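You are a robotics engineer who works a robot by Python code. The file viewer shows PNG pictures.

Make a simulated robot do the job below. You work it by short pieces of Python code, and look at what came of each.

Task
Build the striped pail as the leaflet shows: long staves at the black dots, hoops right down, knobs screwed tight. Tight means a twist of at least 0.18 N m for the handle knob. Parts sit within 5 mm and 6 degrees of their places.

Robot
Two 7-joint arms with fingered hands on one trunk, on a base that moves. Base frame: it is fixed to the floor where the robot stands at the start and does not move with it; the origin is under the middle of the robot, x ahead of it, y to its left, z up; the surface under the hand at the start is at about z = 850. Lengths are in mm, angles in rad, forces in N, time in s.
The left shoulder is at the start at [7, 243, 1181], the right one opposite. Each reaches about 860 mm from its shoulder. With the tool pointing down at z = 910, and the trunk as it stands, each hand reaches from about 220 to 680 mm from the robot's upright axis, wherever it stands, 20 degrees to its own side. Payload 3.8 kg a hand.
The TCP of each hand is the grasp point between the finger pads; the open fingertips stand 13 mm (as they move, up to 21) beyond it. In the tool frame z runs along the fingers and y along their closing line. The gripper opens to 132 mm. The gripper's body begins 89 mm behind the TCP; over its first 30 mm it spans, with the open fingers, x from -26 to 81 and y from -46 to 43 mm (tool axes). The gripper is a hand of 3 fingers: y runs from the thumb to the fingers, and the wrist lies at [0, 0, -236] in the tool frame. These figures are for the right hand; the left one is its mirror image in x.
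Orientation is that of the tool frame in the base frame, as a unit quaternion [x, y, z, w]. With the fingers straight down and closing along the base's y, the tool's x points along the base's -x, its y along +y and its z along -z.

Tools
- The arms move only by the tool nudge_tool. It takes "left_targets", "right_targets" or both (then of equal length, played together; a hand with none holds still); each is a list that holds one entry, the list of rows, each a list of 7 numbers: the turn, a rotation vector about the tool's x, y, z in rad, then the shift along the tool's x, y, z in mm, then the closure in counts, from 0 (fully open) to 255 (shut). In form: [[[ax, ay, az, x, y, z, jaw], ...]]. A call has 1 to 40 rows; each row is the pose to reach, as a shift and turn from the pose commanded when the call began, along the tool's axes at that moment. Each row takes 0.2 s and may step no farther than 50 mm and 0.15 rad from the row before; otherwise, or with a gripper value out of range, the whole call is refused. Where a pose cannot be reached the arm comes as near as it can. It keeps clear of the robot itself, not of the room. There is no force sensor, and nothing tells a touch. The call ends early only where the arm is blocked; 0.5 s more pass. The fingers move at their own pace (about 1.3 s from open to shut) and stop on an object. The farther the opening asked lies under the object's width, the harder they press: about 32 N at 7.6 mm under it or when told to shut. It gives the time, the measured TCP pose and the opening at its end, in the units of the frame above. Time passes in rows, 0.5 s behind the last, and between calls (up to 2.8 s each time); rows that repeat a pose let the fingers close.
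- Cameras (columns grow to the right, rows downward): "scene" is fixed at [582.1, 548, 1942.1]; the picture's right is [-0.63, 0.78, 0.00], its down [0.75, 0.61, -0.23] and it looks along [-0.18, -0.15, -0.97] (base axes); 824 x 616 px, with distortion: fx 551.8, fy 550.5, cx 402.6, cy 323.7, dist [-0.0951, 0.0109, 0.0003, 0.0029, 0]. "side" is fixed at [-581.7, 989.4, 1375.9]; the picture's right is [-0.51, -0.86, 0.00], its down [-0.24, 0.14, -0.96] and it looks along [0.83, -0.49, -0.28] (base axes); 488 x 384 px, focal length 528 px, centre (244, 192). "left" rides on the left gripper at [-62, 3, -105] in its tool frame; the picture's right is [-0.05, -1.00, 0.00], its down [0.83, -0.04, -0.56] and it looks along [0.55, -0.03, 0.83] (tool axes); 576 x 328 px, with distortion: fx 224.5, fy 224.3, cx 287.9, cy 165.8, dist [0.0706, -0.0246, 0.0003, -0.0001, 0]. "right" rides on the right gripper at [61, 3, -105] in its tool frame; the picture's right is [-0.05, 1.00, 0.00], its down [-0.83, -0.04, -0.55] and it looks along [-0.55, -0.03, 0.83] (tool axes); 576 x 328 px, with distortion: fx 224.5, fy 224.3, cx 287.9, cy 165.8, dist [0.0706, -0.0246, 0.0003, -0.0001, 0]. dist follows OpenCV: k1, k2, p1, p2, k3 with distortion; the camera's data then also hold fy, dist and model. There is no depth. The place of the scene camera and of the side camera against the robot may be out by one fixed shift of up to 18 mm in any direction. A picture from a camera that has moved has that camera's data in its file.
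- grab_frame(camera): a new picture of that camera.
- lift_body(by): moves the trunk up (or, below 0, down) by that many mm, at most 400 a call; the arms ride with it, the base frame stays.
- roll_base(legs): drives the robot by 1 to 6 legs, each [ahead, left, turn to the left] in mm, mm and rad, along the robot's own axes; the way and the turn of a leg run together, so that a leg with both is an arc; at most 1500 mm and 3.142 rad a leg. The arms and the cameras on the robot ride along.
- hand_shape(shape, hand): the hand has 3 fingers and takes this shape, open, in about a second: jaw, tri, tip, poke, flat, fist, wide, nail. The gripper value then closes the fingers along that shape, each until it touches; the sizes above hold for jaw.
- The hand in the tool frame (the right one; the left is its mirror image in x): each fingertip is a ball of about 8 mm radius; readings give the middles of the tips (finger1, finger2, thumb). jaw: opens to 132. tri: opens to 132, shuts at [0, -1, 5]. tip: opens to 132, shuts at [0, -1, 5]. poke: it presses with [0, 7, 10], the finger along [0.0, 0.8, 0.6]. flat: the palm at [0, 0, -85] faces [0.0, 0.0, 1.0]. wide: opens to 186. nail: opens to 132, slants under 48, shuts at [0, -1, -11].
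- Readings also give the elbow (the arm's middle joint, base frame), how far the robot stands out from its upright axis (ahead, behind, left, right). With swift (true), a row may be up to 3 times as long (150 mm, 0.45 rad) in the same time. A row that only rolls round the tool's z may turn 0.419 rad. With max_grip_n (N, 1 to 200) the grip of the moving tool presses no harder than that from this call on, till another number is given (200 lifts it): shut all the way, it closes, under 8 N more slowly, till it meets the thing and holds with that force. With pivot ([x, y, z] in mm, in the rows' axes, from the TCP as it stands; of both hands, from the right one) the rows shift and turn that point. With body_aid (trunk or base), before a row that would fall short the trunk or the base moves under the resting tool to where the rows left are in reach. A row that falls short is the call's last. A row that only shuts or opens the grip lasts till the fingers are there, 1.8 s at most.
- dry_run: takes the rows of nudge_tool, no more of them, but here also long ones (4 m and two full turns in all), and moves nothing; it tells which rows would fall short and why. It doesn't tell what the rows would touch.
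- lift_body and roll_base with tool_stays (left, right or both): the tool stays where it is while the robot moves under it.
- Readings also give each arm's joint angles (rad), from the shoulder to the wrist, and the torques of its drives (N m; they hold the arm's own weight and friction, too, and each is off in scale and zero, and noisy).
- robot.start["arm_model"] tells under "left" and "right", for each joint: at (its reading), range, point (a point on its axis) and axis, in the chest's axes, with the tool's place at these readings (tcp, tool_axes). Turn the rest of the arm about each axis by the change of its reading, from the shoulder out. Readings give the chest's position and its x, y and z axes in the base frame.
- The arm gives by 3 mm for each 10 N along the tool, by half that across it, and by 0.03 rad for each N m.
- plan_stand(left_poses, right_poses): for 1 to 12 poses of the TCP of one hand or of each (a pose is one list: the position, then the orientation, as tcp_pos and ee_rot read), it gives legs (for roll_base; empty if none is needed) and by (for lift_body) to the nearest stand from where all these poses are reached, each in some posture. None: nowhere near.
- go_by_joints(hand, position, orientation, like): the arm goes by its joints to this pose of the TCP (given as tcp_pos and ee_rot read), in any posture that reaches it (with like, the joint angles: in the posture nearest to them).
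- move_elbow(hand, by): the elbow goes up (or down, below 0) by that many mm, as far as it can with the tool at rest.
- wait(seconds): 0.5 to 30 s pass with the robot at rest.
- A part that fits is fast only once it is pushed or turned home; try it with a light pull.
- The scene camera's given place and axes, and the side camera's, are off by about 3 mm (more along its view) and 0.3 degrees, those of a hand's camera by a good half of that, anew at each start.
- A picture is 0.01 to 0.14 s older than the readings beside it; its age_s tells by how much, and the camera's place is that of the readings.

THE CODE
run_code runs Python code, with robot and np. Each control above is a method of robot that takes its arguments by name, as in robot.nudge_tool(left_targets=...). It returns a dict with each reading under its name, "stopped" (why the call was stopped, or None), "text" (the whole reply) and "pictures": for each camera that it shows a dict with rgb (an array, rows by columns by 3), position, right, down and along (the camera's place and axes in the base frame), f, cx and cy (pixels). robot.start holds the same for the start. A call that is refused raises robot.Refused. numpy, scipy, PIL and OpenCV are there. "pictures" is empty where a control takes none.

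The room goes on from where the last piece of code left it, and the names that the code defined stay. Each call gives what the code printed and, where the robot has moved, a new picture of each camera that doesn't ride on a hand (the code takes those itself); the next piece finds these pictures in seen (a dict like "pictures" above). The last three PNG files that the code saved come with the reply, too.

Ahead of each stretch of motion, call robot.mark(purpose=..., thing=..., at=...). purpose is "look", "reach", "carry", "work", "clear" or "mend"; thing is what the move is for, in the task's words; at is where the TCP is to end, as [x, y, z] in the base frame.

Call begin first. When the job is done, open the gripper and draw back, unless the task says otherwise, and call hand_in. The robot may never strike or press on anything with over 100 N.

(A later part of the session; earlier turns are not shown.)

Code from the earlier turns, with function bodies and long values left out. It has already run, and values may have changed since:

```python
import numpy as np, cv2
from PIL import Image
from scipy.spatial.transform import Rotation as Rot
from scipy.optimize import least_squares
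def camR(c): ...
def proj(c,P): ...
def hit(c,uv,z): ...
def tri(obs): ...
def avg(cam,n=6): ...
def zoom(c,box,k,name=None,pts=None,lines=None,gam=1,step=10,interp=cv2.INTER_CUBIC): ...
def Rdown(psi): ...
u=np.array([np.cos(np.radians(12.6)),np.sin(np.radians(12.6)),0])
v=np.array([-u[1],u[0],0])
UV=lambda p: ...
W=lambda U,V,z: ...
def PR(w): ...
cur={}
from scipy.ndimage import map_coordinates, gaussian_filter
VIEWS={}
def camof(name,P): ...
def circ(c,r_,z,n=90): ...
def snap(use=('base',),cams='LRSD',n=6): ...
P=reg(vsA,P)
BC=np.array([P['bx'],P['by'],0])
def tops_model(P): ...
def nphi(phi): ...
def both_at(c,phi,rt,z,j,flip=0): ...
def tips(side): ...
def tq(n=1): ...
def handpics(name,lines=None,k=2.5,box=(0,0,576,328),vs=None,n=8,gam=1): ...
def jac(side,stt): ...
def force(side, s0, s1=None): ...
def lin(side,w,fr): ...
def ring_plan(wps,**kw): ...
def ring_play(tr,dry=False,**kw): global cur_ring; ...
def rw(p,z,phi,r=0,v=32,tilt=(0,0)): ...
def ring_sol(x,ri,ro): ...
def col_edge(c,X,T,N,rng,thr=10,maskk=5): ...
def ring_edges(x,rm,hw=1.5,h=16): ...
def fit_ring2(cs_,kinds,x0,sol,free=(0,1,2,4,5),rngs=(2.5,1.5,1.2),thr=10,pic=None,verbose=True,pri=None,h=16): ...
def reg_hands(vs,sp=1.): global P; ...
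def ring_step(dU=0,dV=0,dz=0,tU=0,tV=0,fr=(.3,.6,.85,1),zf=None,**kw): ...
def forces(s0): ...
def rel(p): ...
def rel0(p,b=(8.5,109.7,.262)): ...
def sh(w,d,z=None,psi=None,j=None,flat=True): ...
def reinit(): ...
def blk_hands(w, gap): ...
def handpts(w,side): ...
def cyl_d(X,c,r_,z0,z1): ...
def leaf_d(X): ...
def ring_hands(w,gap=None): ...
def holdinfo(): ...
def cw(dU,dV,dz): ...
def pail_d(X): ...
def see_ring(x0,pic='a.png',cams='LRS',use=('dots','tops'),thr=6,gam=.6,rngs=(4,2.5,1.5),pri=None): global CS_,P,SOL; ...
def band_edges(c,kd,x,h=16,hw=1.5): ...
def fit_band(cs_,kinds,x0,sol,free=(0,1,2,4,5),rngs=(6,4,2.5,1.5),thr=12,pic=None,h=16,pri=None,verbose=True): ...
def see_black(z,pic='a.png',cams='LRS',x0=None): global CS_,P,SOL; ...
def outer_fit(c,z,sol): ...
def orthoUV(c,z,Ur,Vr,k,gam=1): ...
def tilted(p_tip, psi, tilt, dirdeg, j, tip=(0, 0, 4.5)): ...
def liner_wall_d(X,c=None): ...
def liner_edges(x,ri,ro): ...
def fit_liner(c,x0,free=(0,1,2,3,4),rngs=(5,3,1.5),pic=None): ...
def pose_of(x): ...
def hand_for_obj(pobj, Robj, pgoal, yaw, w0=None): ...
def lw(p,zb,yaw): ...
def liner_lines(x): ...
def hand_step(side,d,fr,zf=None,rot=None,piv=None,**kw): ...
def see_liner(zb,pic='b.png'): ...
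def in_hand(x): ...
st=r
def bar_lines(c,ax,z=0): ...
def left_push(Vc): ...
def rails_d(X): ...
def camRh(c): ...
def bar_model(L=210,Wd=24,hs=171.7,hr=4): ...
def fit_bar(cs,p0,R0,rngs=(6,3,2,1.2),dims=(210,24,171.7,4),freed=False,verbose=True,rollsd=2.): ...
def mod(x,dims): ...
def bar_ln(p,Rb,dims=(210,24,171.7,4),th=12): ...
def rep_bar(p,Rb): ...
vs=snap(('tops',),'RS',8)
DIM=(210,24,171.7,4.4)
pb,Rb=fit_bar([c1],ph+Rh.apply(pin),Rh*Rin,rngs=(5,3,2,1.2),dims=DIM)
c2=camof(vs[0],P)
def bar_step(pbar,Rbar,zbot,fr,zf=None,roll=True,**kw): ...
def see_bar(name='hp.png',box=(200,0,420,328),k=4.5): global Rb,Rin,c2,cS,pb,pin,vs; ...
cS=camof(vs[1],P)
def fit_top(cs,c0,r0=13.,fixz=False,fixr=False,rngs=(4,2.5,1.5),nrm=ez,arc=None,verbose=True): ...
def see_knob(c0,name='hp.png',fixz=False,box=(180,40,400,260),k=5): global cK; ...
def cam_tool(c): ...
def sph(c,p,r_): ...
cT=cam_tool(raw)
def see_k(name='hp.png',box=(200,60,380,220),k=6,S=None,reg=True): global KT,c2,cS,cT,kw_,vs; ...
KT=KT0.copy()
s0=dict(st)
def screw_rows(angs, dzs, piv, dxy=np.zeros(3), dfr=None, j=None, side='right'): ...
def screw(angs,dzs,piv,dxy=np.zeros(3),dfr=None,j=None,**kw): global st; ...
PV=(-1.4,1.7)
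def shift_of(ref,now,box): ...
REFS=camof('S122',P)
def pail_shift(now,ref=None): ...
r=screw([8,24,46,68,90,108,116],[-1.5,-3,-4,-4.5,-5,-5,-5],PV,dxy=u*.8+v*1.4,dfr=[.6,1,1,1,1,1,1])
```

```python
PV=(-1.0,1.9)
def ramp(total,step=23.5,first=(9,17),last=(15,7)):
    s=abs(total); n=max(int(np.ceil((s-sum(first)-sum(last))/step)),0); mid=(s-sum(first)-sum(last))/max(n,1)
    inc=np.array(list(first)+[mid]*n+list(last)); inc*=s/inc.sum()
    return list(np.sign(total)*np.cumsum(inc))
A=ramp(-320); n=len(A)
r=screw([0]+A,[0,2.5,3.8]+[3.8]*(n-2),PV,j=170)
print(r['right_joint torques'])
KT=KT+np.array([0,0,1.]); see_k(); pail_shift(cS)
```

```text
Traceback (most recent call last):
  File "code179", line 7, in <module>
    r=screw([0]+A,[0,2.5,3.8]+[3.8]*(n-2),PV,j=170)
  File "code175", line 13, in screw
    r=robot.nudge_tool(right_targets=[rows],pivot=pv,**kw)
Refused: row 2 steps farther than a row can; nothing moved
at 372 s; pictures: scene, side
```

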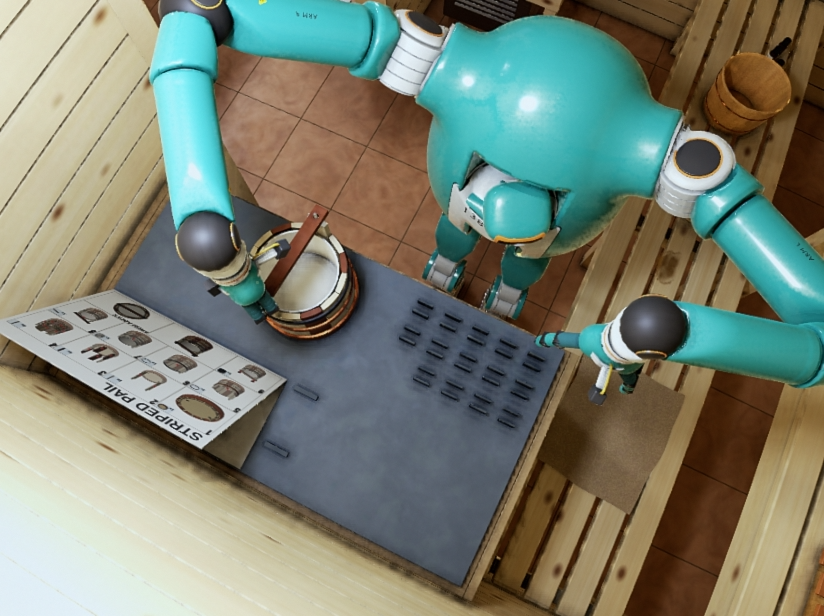

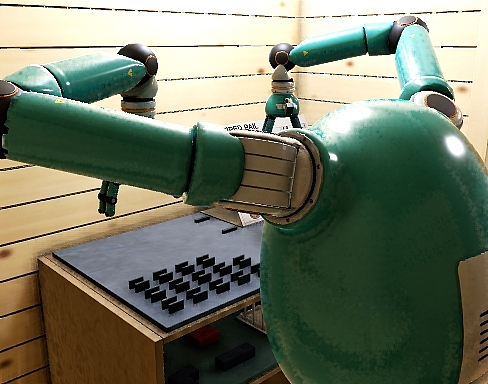

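```python
def ramp(total,step=23.5,first=(8,17),last=(15,7)):
    s=abs(total); n=max(int(np.ceil((s-sum(first)-sum(last))/step)),0); mid=(s-sum(first)-sum(last))/max(n,1)
    inc=np.array(list(first)+[mid]*n+list(last)); inc*=s/inc.sum()
    return list(np.sign(total)*np.cumsum(inc))
A=ramp(-320); n=len(A)
r=screw([0]+A,[0,2.5,3.6]+[3.8]*(n-2),PV,j=170)
print(r['right_joint torques'])
KT=KT+np.array([0,0,1.]); see_k(); pail_shift(cS)
```

```text
t 376.7 stopped None base [30.5, 393.8, 0.24] chest [12.5, 392.6, 1184.3]
right UV [ 568.6   90.3 1090.3] err [-1.3 -0.9 -0.1] rot [-0.02 -0.54  0.26] open 44.3 elbow [ 332.   -95.6 1315.9] q [1.873, 1.381, -1.513, 1.744, -1.227, 1.581, -2.726]
[13.82, 2.91, 7.13, -2.33, -0.03, -0.12, 0.25]
R128 [0.2, 0.3, 0.8, 0.2, -0.0, -0.5] 
knob in tool [-3.75  2.39 -1.77] knob top [ 572.4   88.5 1092.6] tcp by cam [ 568.9   91.2 1090.8] tool z [   0.1   -0.8 -100. ] tips [[12.0, 29.0, 4.7], [-11.2, 29.8, 4.9], [0.2, -30.8, 4.0]] tq7 0.25
far bar end [ 1.1 -0.2] 0.97; base +V [0.2 0.1] 0.98; rim +V [0.3 0.1] 1.0;
at 377 s; pictures: scene, side, hp.png
```

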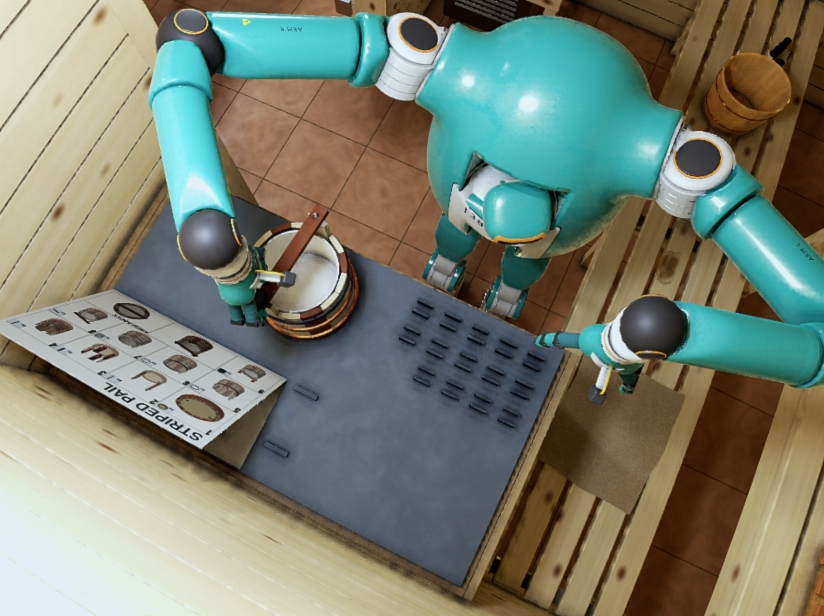

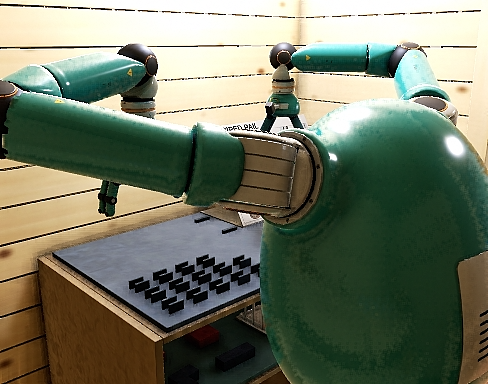

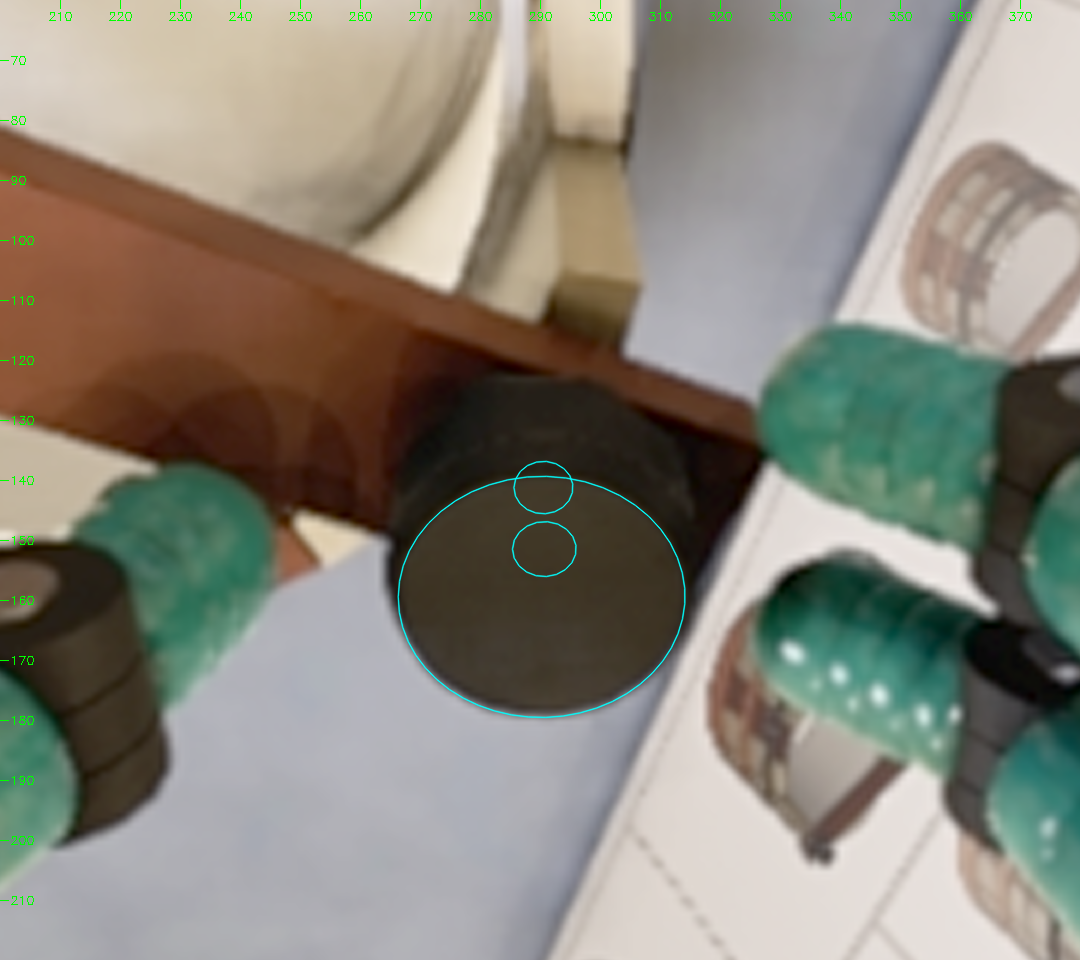

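```python
d_=robot.dry_run(right_targets=[[[0,0,0,0,0,0,170]]]); print(d_.keys())
xd=PR(cur['right']).apply([1,0,0]); s1=dict(st)
r=screw([0,0],[1.2,1.2],PV,dxy=-xd*1.3,j=[185,255],max_grip_n=5)
print(r['right_joint torques'])
A=ramp(105,first=(8,19),last=(10,)); r=screw(A,list(-np.array(A)/360*2.5),PV)
KT=np.array([-2.2,2.2,-.5]); forces(s1); see_k(); pail_shift(cS)
```

```text
dict_keys(['stopped', 'text', 'every row is in reach', 'right fingertips at the last pose, as now bent (base frame)', 'pictures'])
t 378.4 stopped None base [30.5, 393.8, 0.24] chest [12.5, 392.7, 1184.3]
right UV [ 568.9   90.5 1091.8] err [-1.7  0.4  0.2] rot [-0.07 -0.65  0.11] open 23.9 elbow [ 333.7  -93.  1313.8] q [1.874, 1.377, -1.513, 1.735, -1.225, 1.583, -2.726]
[13.76, 2.45, 7.18, -2.64, 0.05, 0.01, 0.15]
t 380.0 stopped None base [30.5, 393.8, 0.24] chest [12.2, 392.7, 1184.4]
right UV [ 572.9   90.8 1090.8] err [-0.5 -0.6 -0.1] rot [ 0.17 -0.11  0.02] open 22.7 elbow [ 331.9  -85.2 1333.2] q [1.991, 1.368, -1.679, 1.719, -1.175, 1.52, -0.927]
dF {'left': array([-0.1,  0.3,  0.5]), 'right': array([-0.3, -0.1,  1.9])} z err [np.float64(1.1), np.float64(-0.1)]
R129 [1.3, 0.5, 1.2, -2.2, -1.4, -0.1] 
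knob in tool [-1.4   2.72 -4.33] knob top [ 573.8   87.9 1096.3] tcp by cam [ 574.9   90.7 1092. ] tool z [  -0.3   -0.6 -100. ] tips [[11.8, 16.3, 4.5], [-11.7, 19.4, 4.9], [0.4, -21.0, 3.9]] tq7 0.11
far bar end [ 1.1 -0.2] 0.96; base +V [ 0.4 -0.1] 0.99; rim +V [ 0.1 -0. ] 1.0;
at 380 s; pictures: scene, side, hp.png
```

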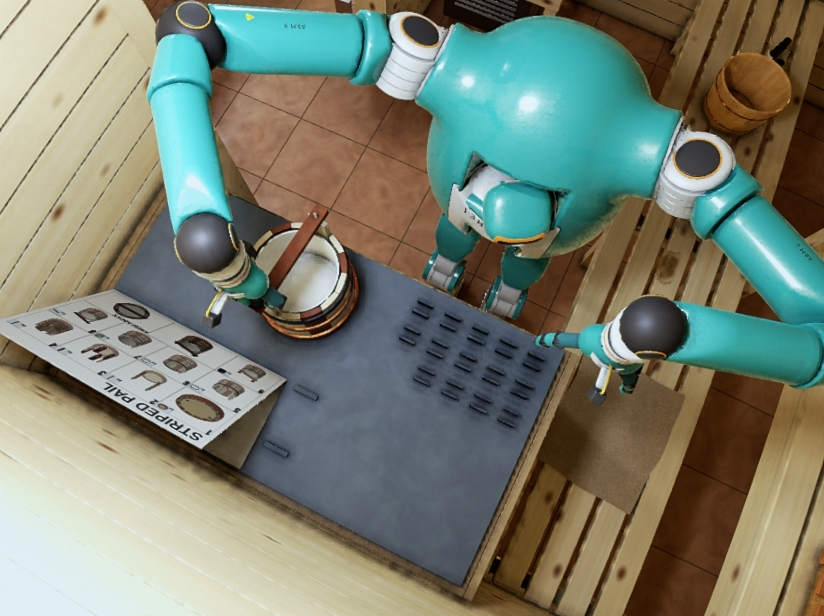

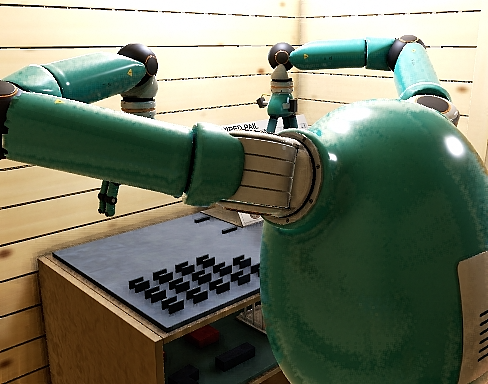

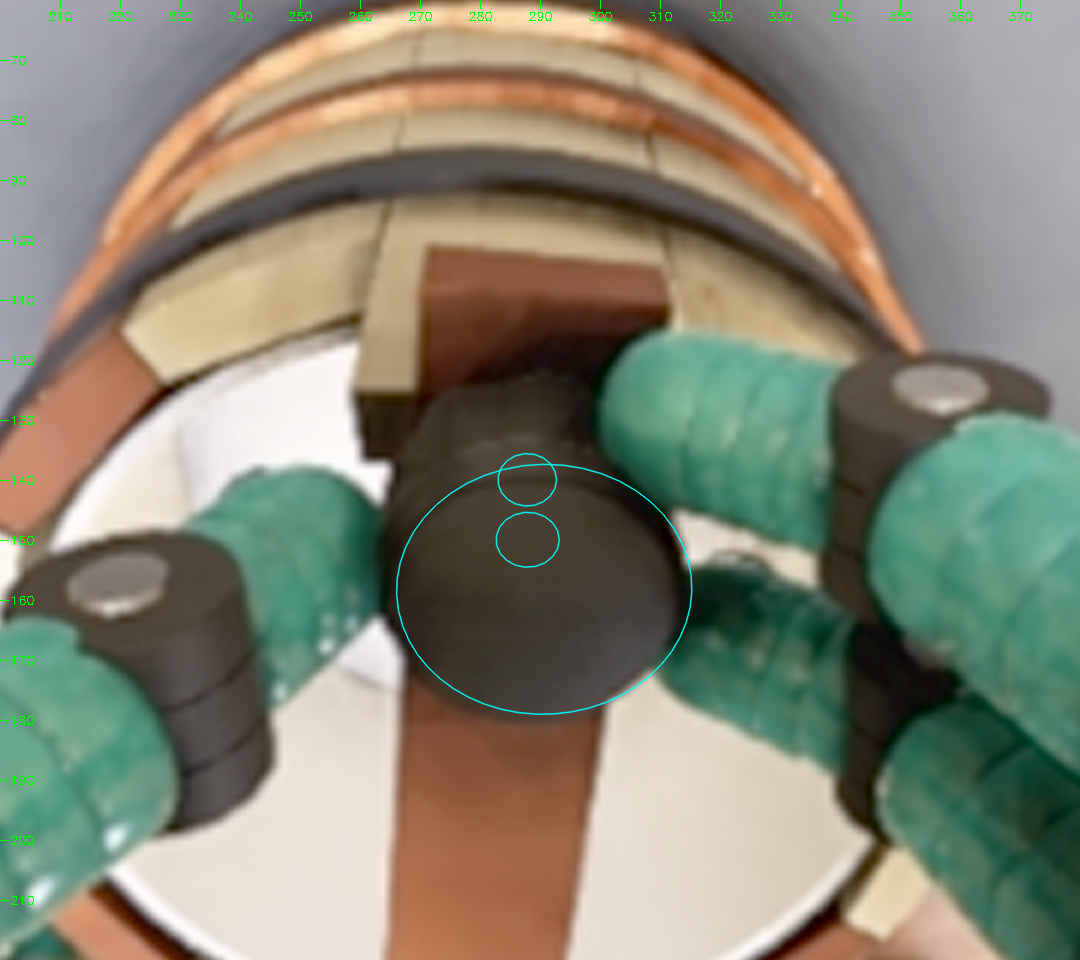

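```python
def kz(c,box=(255,110,325,190),k=10,lo=10,hi=90):
    d=dict(c); d['rgb']=np.clip((c['rgb'].astype(float)-lo)/(hi-lo),0,1); d['rgb']=(255*d['rgb']**.8).astype(np.uint8); return zoom(d,box,k,step=10)
cn=avg('right',32)
Image.fromarray(np.hstack([kz(VIEWS['R128']['c'],k=9,lo=0,hi=60),kz(cn,k=9,lo=0,hi=60),kz(VIEWS['R127']['c'],k=9,lo=0,hi=60)])).save('z.png')
```

```text
at 380 s; pictures: z.png
```

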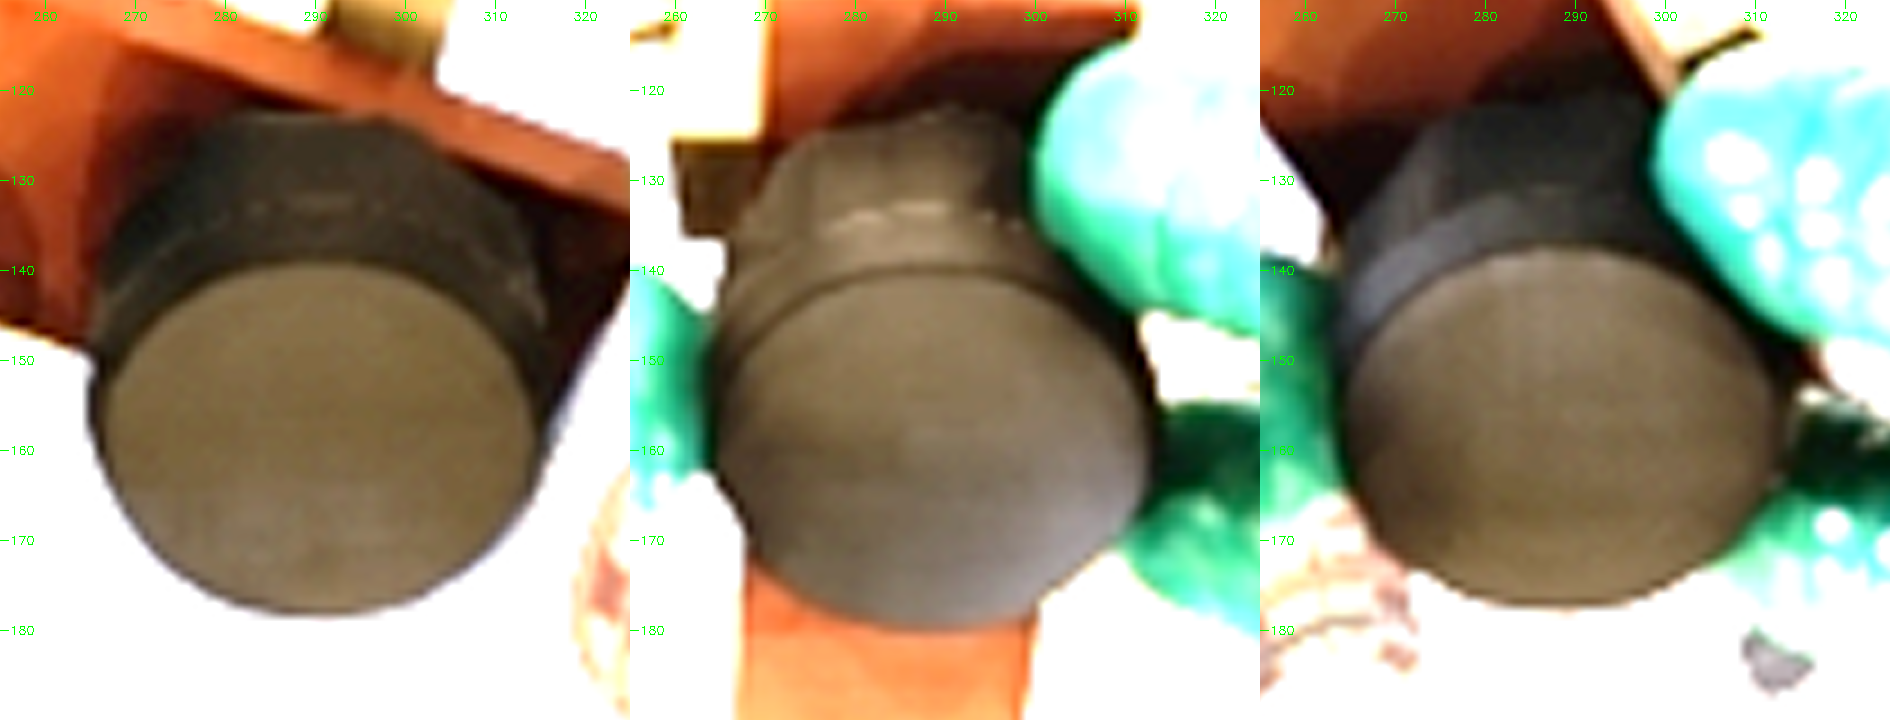

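```python
def stretch(c,hi=70):
    d={k:x for k,x in c.items() if k not in('rgbf','gm')}; d['rgb']=(255*np.clip(c['rgb'].astype(float)/hi,0,1)**.8).astype(np.uint8); return d
def kfit(raw,K0):
    cT=cam_tool(raw); g=gaussian_filter(np.log(raw['rgb'].astype(float).mean(2)+6),.5); rgb=raw['rgb'].astype(float)
    gm=cv2.dilate(((rgb[...,1]>rgb[...,0]*1.25+4)).astype(np.uint8),np.ones((5,5)))
    a=np.linspace(0,2*np.pi,90,endpoint=False); N=np.c_[np.cos(a),np.sin(a),0*a]; x=np.array(K0,float)
    for rg in(4,2,1.2):
        uv=proj(cT,x+N*12.8); nv=proj(cT,x+N*13.3)-uv; nv/=np.linalg.norm(nv,axis=1,keepdims=True)
        s=np.arange(-rg-.5,rg+.51,.1); Q=uv[:,None]+nv[:,None]*s[None,:,None]; I=map_coordinates(g,[Q[...,1],Q[...,0]],order=3); G=I[:,10:]-I[:,:-10]; ss=s[5:-5]
        near=N[:,0]>.15; far=N[:,0]<-.6; G=np.where(near[:,None],-G,G); j=G.argmax(1); q=uv+nv*ss[j][:,None]
        ui=q.round().astype(int); ok=(near|far)&(G.max(1)>.06)&(j>0)&(j<len(ss)-1)&(gm[ui[:,1],ui[:,0]]==0)
        o=least_squares(lambda y:((proj(cT,y+N*12.8)-q)*nv).sum(1)[ok]+np.where(far,-.25,0)[ok]*(-1),x,loss='soft_l1',f_scale=.25); x=o.x
    return x,int(ok.sum()),np.median(np.abs(o.fun))
for n_ in('R122','R123','R124','R125','R126','R127','R128','R129'): x,n,e=kfit(VIEWS[n_]['c'],(-2.5,2,-2.5)); print(n_,x.round(2),n,e.round(2))
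def see_k(name='z.png',prev=None):
    global vs,c2,cS,cT,KT,kw_
    vs=snap(('tops',),'RS',24); reg_hands([vs[0]],sp=1.5)
    c2=camof(vs[0],P); cS=camof(vs[1],P); raw=VIEWS[vs[0]]['c']; cT=cam_tool(raw)
    KT,n,e=kfit(raw,KT)
    Rw=camR(c2).T@camR(cT); tcp=c2['position']-Rw@cT['position']; kw_=tcp+Rw@KT
    print('knob in tool',KT.round(2),n,'knob top',UV(kw_),'tcp by cam',UV(tcp),'tips',st['right_fingertips'],'tq7',st['right_joint torques'][6])
    p_='R%d'%(int(vs[0][1:])-1)
    Image.fromarray(np.hstack([kz(VIEWS[p_]['c'],k=9,lo=0,hi=60),kz(raw,k=9,lo=0,hi=60),zoom(stretch(cT,140),(255,110,325,190),9,lines=[circ(KT,12.8,KT[2],50)])])).save(name)
    pail_shift(cS)
A=ramp(67,first=(8,20),last=(15,)); xd=PR(cur['right']).apply([1,0,0])
r=screw(A,list(-np.array(A)/360*2.5),PV,dxy=-xd*.8,dfr=[1]*len(A))
KT=np.array([-3.,2.,-1.5]); forces(s1); see_k()
```

```text
R122 [-2.88  2.39 -1.01] 50 0.17
R123 [-3.02  2.31 -0.83] 51 0.2
R124 [-2.21  2.2  -2.35] 52 0.16
R125 [-2.4   2.23 -2.49] 52 0.3
R126 [-2.71  1.73 -1.23] 51 0.15
R127 [-3.21  1.45 -0.95] 53 0.13
R128 [-4.31  2.43 -0.36] 68 0.12
R129 [-4.21  1.45 -1.98] 63 0.2
t 381.5 stopped None base [30.5, 393.8, 0.24] chest [10.7, 392.6, 1184.7]
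right UV [ 574.7   88.8 1089.4] err [ 0.8 -0.3 -1. ] rot [ 0.19 -0.42 -0.05] open 22.5 elbow [ 327.2  -78.4 1344.2] q [2.037, 1.356, -1.77, 1.709, -1.15, 1.478, 0.218]
dF {'left': array([-0.5,  0.3,  1.5]), 'right': array([0.5, 0. , 1. ])} z err [np.float64(0.4), np.float64(-1.0)]
R130 [1.4, -0.7, 0.9, -0.4, 1.5, -0.5] 
knob in tool [-4.87  1.4  -0.53] 63 knob top [ 572.3   91.4 1091.7] tcp by cam [ 575.7   87.7 1091.2] tips [[11.8, 16.3, 4.5], [-11.7, 19.4, 4.9], [0.4, -21.0, 3.9]] tq7 0.24
far bar end [ 2.1 -0.1] 0.91; base +V [0.5 0.1] 0.97; rim +V [ 0.3 -0.1] 0.99;
at 381 s; pictures: scene, side, z.png
```

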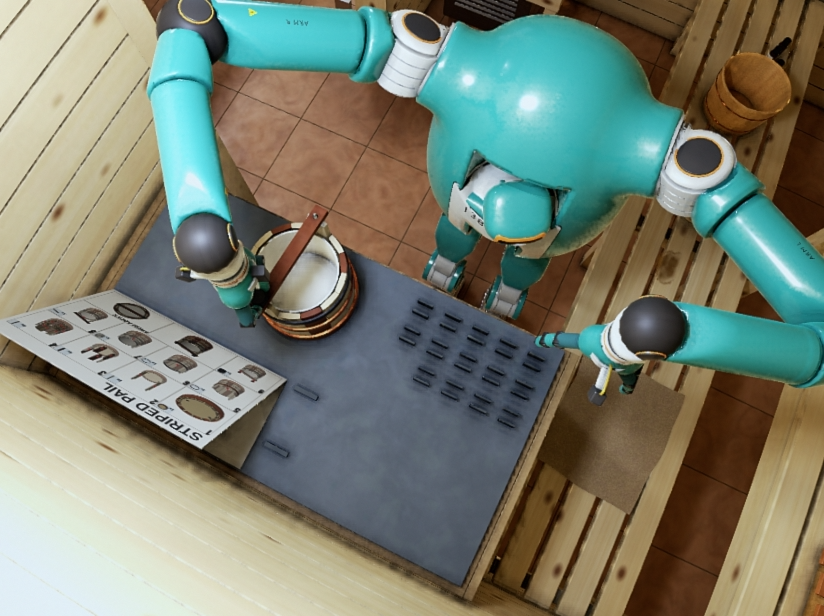

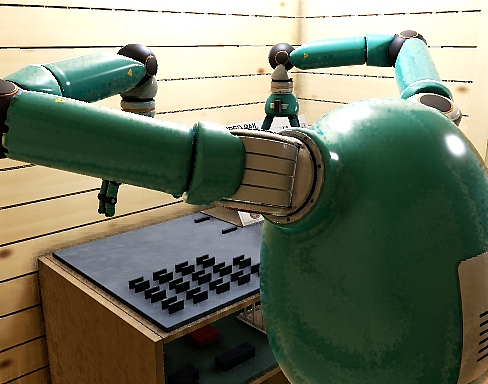

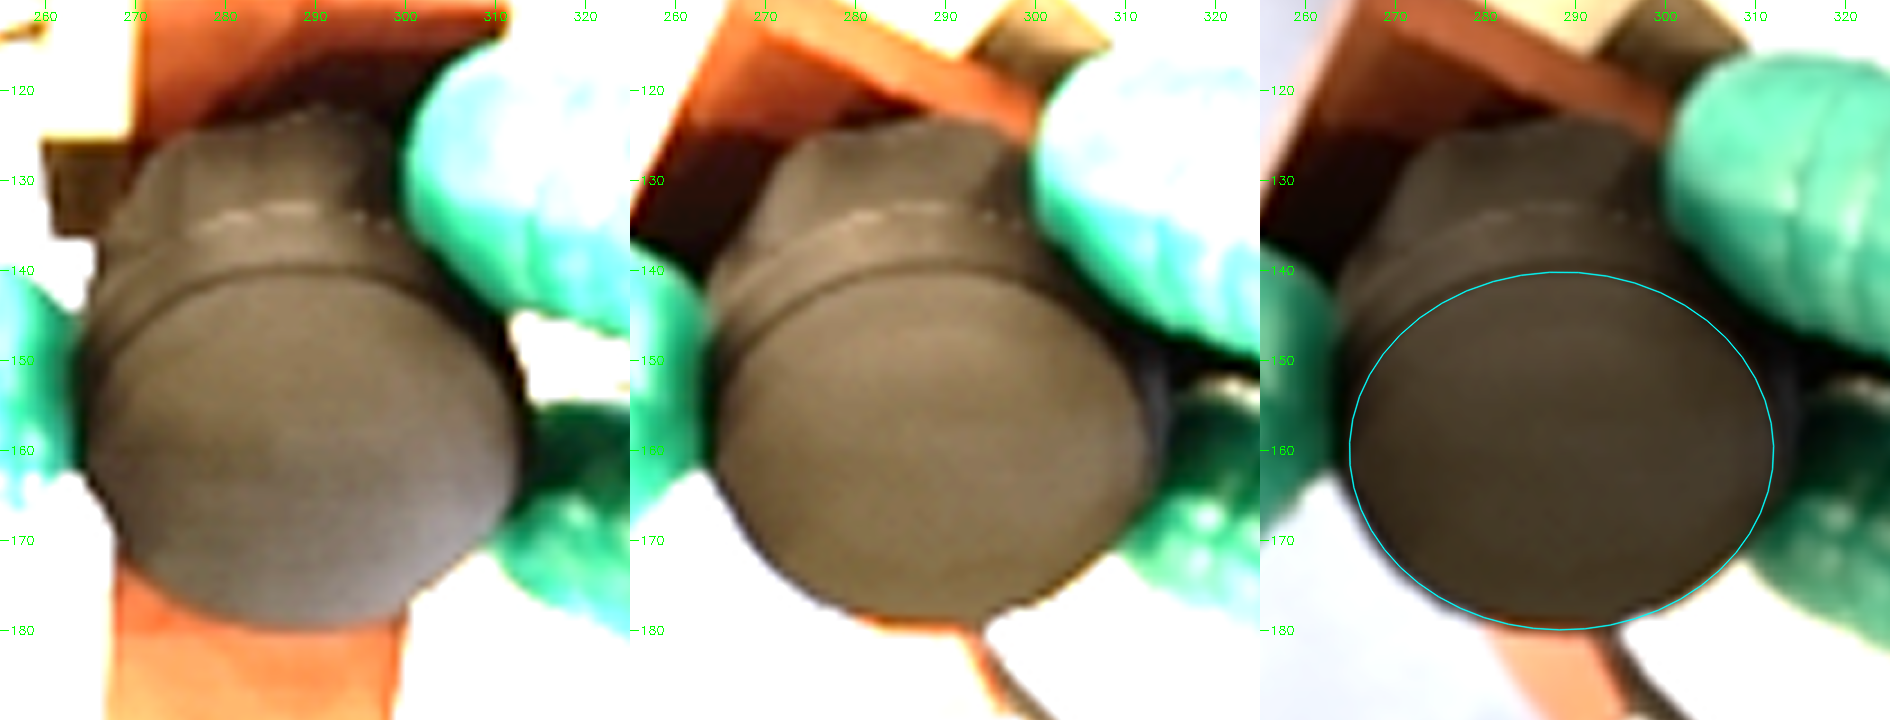

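```python
PV=(-2.7,1.4)
A=ramp(150,first=(8,19),last=(16,8))
r=screw(A,list(-np.array(A)/360*2.5),PV,dxy=u*.2-v*.9,dfr=[1]*len(A))
forces(s1); see_k()
```

```text
t 383.7 stopped None base [30.5, 393.8, 0.24] chest [10.5, 392.4, 1184.8]
right UV [ 570.    90.2 1089.8] err [1.3 0.1 0.4] rot [ 0.27 -0.15  0.08] open 22.6 elbow [ 319.   -68.4 1374.9] q [2.236, 1.325, -2.051, 1.723, -1.051, 1.367, 2.787]
dF {'left': array([-0.3,  0.2,  1.5]), 'right': array([-0.1,  0.1,  2. ])} z err [np.float64(0.5), np.float64(0.4)]
R131 [-0.5, 0.1, 0.8, 0.4, -0.1, -0.1] 
knob in tool [-4.48  1.31 -1.25] 63 knob top [ 573.3   88.9 1091.5] tcp by cam [ 568.8   90.2 1090.3] tips [[11.8, 16.3, 4.5], [-11.7, 19.4, 4.9], [0.4, -21.0, 3.9]] tq7 0.24
far bar end [ 1.5 -0.1] 0.94; base +V [0.2 0. ] 0.99; rim +V [-0.1 -0.5] 0.99;
at 384 s; pictures: scene, side, z.png
```

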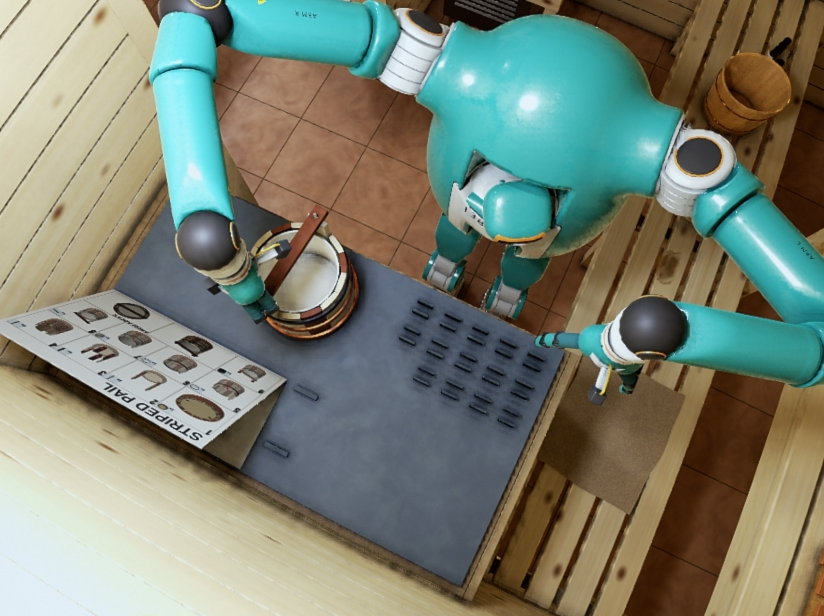

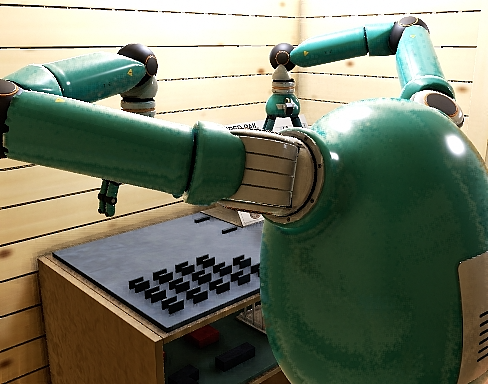

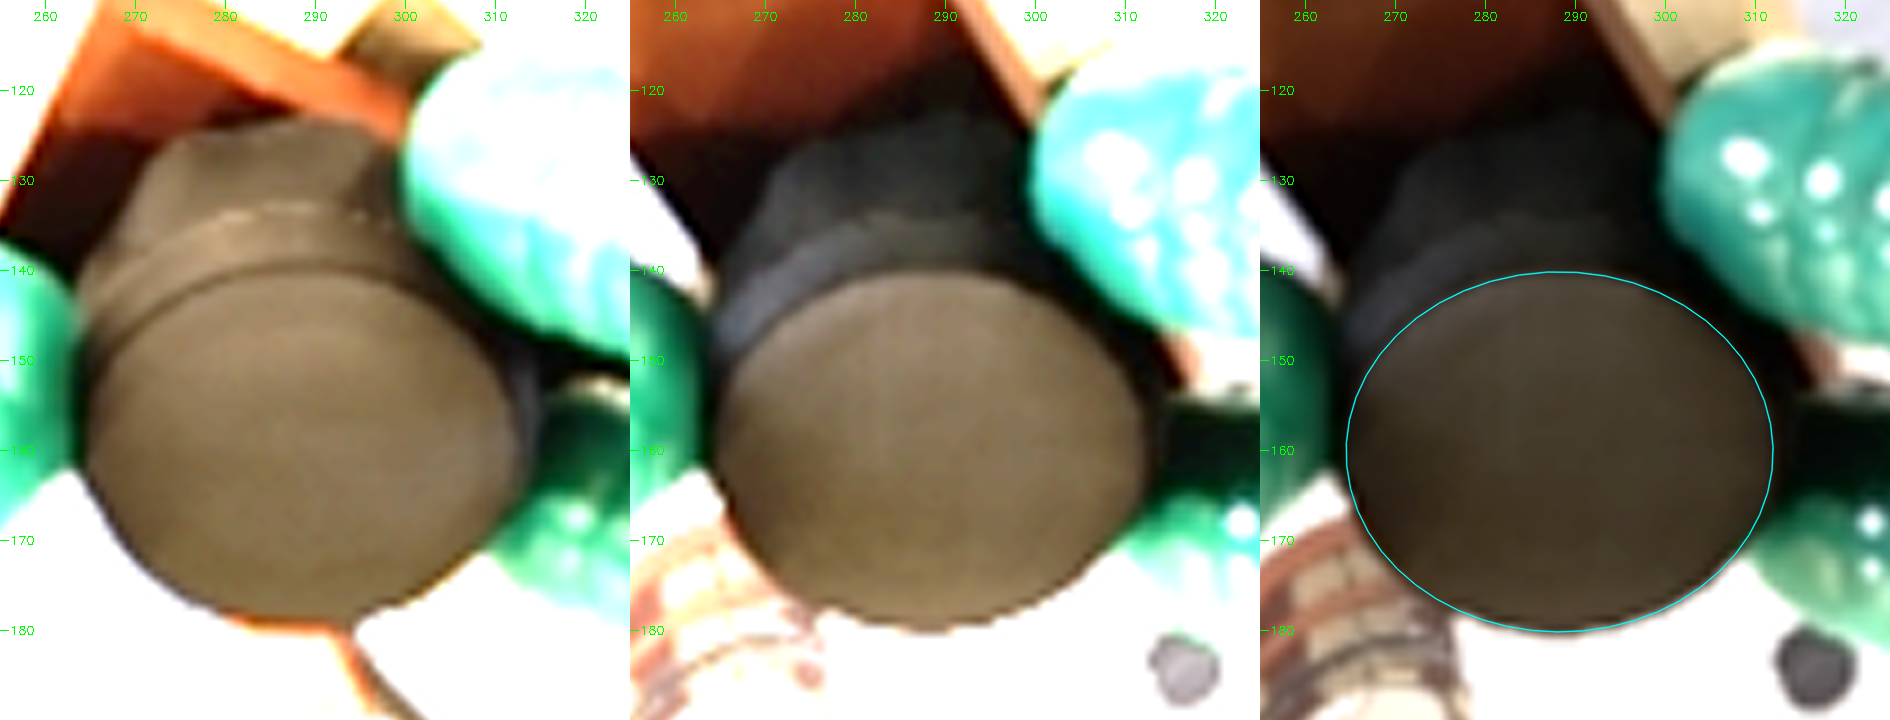

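```python
A=ramp(-322); n=len(A)
xe=Rdown(cur['right'][3]+322).apply([1,0,0])
r=screw([0]+A,[0,.7]+[.7]*(n-1),PV,j=170,dxy=-xe*2.0,dfr=list(np.linspace(0,1,n+1)))
KT=np.array([-2.8,2.,0]); see_k()
```

```text
t 388.3 stopped None base [30.5, 393.8, 0.24] chest [12.7, 391.9, 1184.0]
right UV [ 568.5   89.3 1090.5] err [-1.4 -1.3  0.4] rot [ 0.24 -0.56  0.  ] open 43.6 elbow [ 333.1  -90.9 1313.3] q [1.864, 1.381, -1.503, 1.74, -1.229, 1.585, -2.724]
R132 [-0.2, 1.2, 1.1, 0.5, 0.3, -0.3] 
knob in tool [-3.26  2.1  -0.1 ] 68 knob top [ 572.3   88.6 1091.9] tcp by cam [ 569.2   91.  1091.8] tips [[11.7, 30.0, 4.7], [-11.9, 29.8, 5.1], [-0.1, -30.7, 4.0]] tq7 0.25
far bar end [ 1.5 -0.2] 0.93; base +V [ 0.3 -0. ] 0.98; rim +V [-0.1 -0.5] 0.98;
at 388 s; pictures: scene, side, z.png
```

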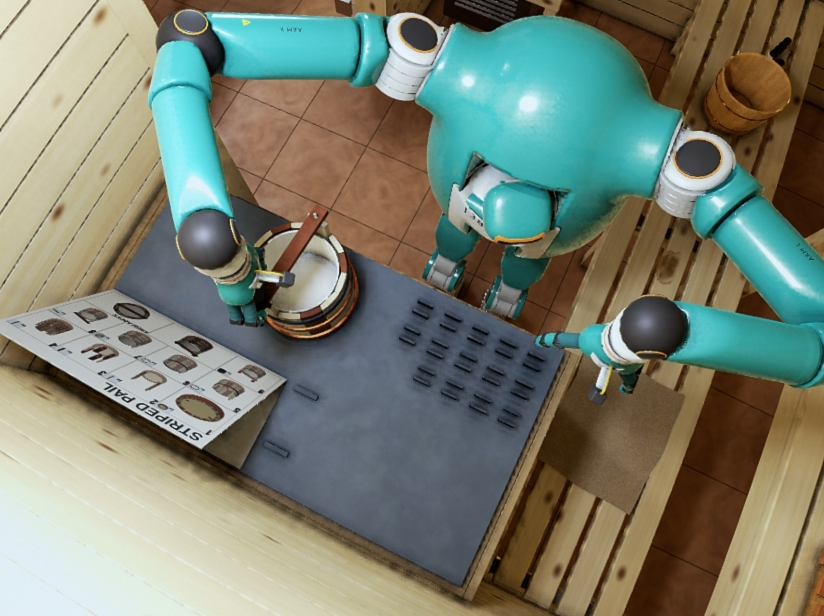

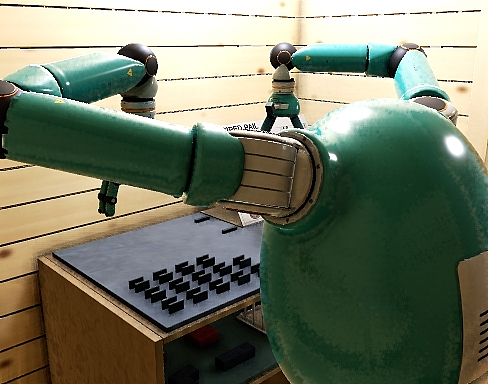

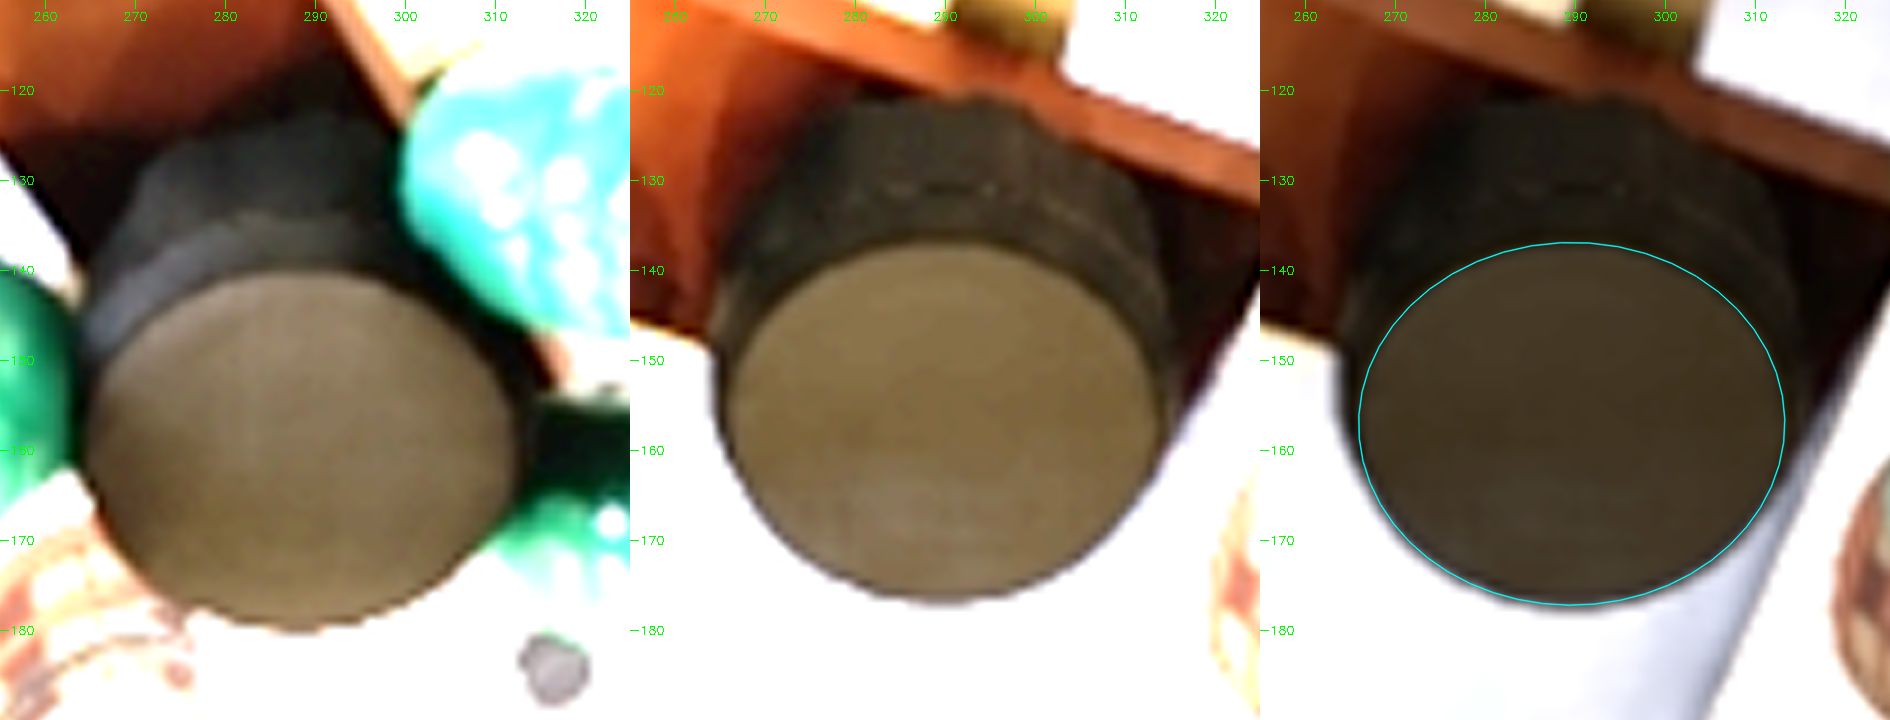

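```python
def ktri(names):
    obs=[]
    for n_ in names:
        raw=VIEWS[n_]['c']; x,_,_=kfit(raw,(-3,2,-1)); uv=proj(cam_tool(raw),x); obs.append((camof(n_,P),uv))
    p,res=tri(obs); print(names,UV(p),res); return p
ktri(['R128','R129','R130','R131','R132']); ktri(['R127','R129']); ktri(['R128','R130']); ktri(['R131','R129']); ktri(['R132','R130']);ktri(['R132','R131'])
csb=[camof(n_,P) for n_ in('R128','R129','R130','R131','R132')]
pbb,Rbb=fit_bar(csb,W(486.5,96,1072.2),Rot.from_euler('z',12.6-4.5,degrees=True),rngs=(2.5,1.5,1.2),dims=DIM); rep_bar(pbb,Rbb)
cn=camof('R132',P)
zoom(cn,(300,40,480,230),7,'z.png',step=20);
zoom(VIEWS['R131']['c'],(200,160,400,328),7,'hp.png',step=20);
```

```text
['R128', 'R129', 'R130', 'R131', 'R132'] [ 572.    89.7 1094.3] [array([-0.12,  0.17]), array([-1.33, -1.55]), array([1.71, 0.38]), array([-0.12,  0.37]), array([0.15, 0.66])]
['R127', 'R129'] [ 572.    90.  1095.1] [array([-1.92,  0.73]), array([-1.88, -0.7 ])]
['R128', 'R130'] [ 572.5   89.9 1094.1] [array([ 0.8 , -0.07]), array([0.8 , 0.06])]
['R131', 'R129'] [ 571.6   89.5 1094.7] [array([-0.97,  0.39]), array([-0.96, -0.38])]
['R132', 'R130'] [ 572.4   90.  1093.8] [array([ 0.91, -0.08]), array([0.91, 0.07])]
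['R132', 'R131'] [ 571.9   89.9 1094.1] [array([0.04, 0.14]), array([ 0.04, -0.14])]
n [88, 151, 34, 49, 90] med res 0.17 dims [210.   24.  171.7   4.4]
bar top centre [ 486.9   95.6 1072. ] dir -4.22 pitch -0.33 roll 1.28 holes(bottom) [array([ 572.5,   89.5, 1059.6]), array([ 401.3,  102.2, 1060.5])]
 in tool [ 33.06 -74.87  18.29] [-0.401  0.916  0.008] [ 0.916  0.401 -0.026]
at 388 s; pictures: z.png, hp.png
```

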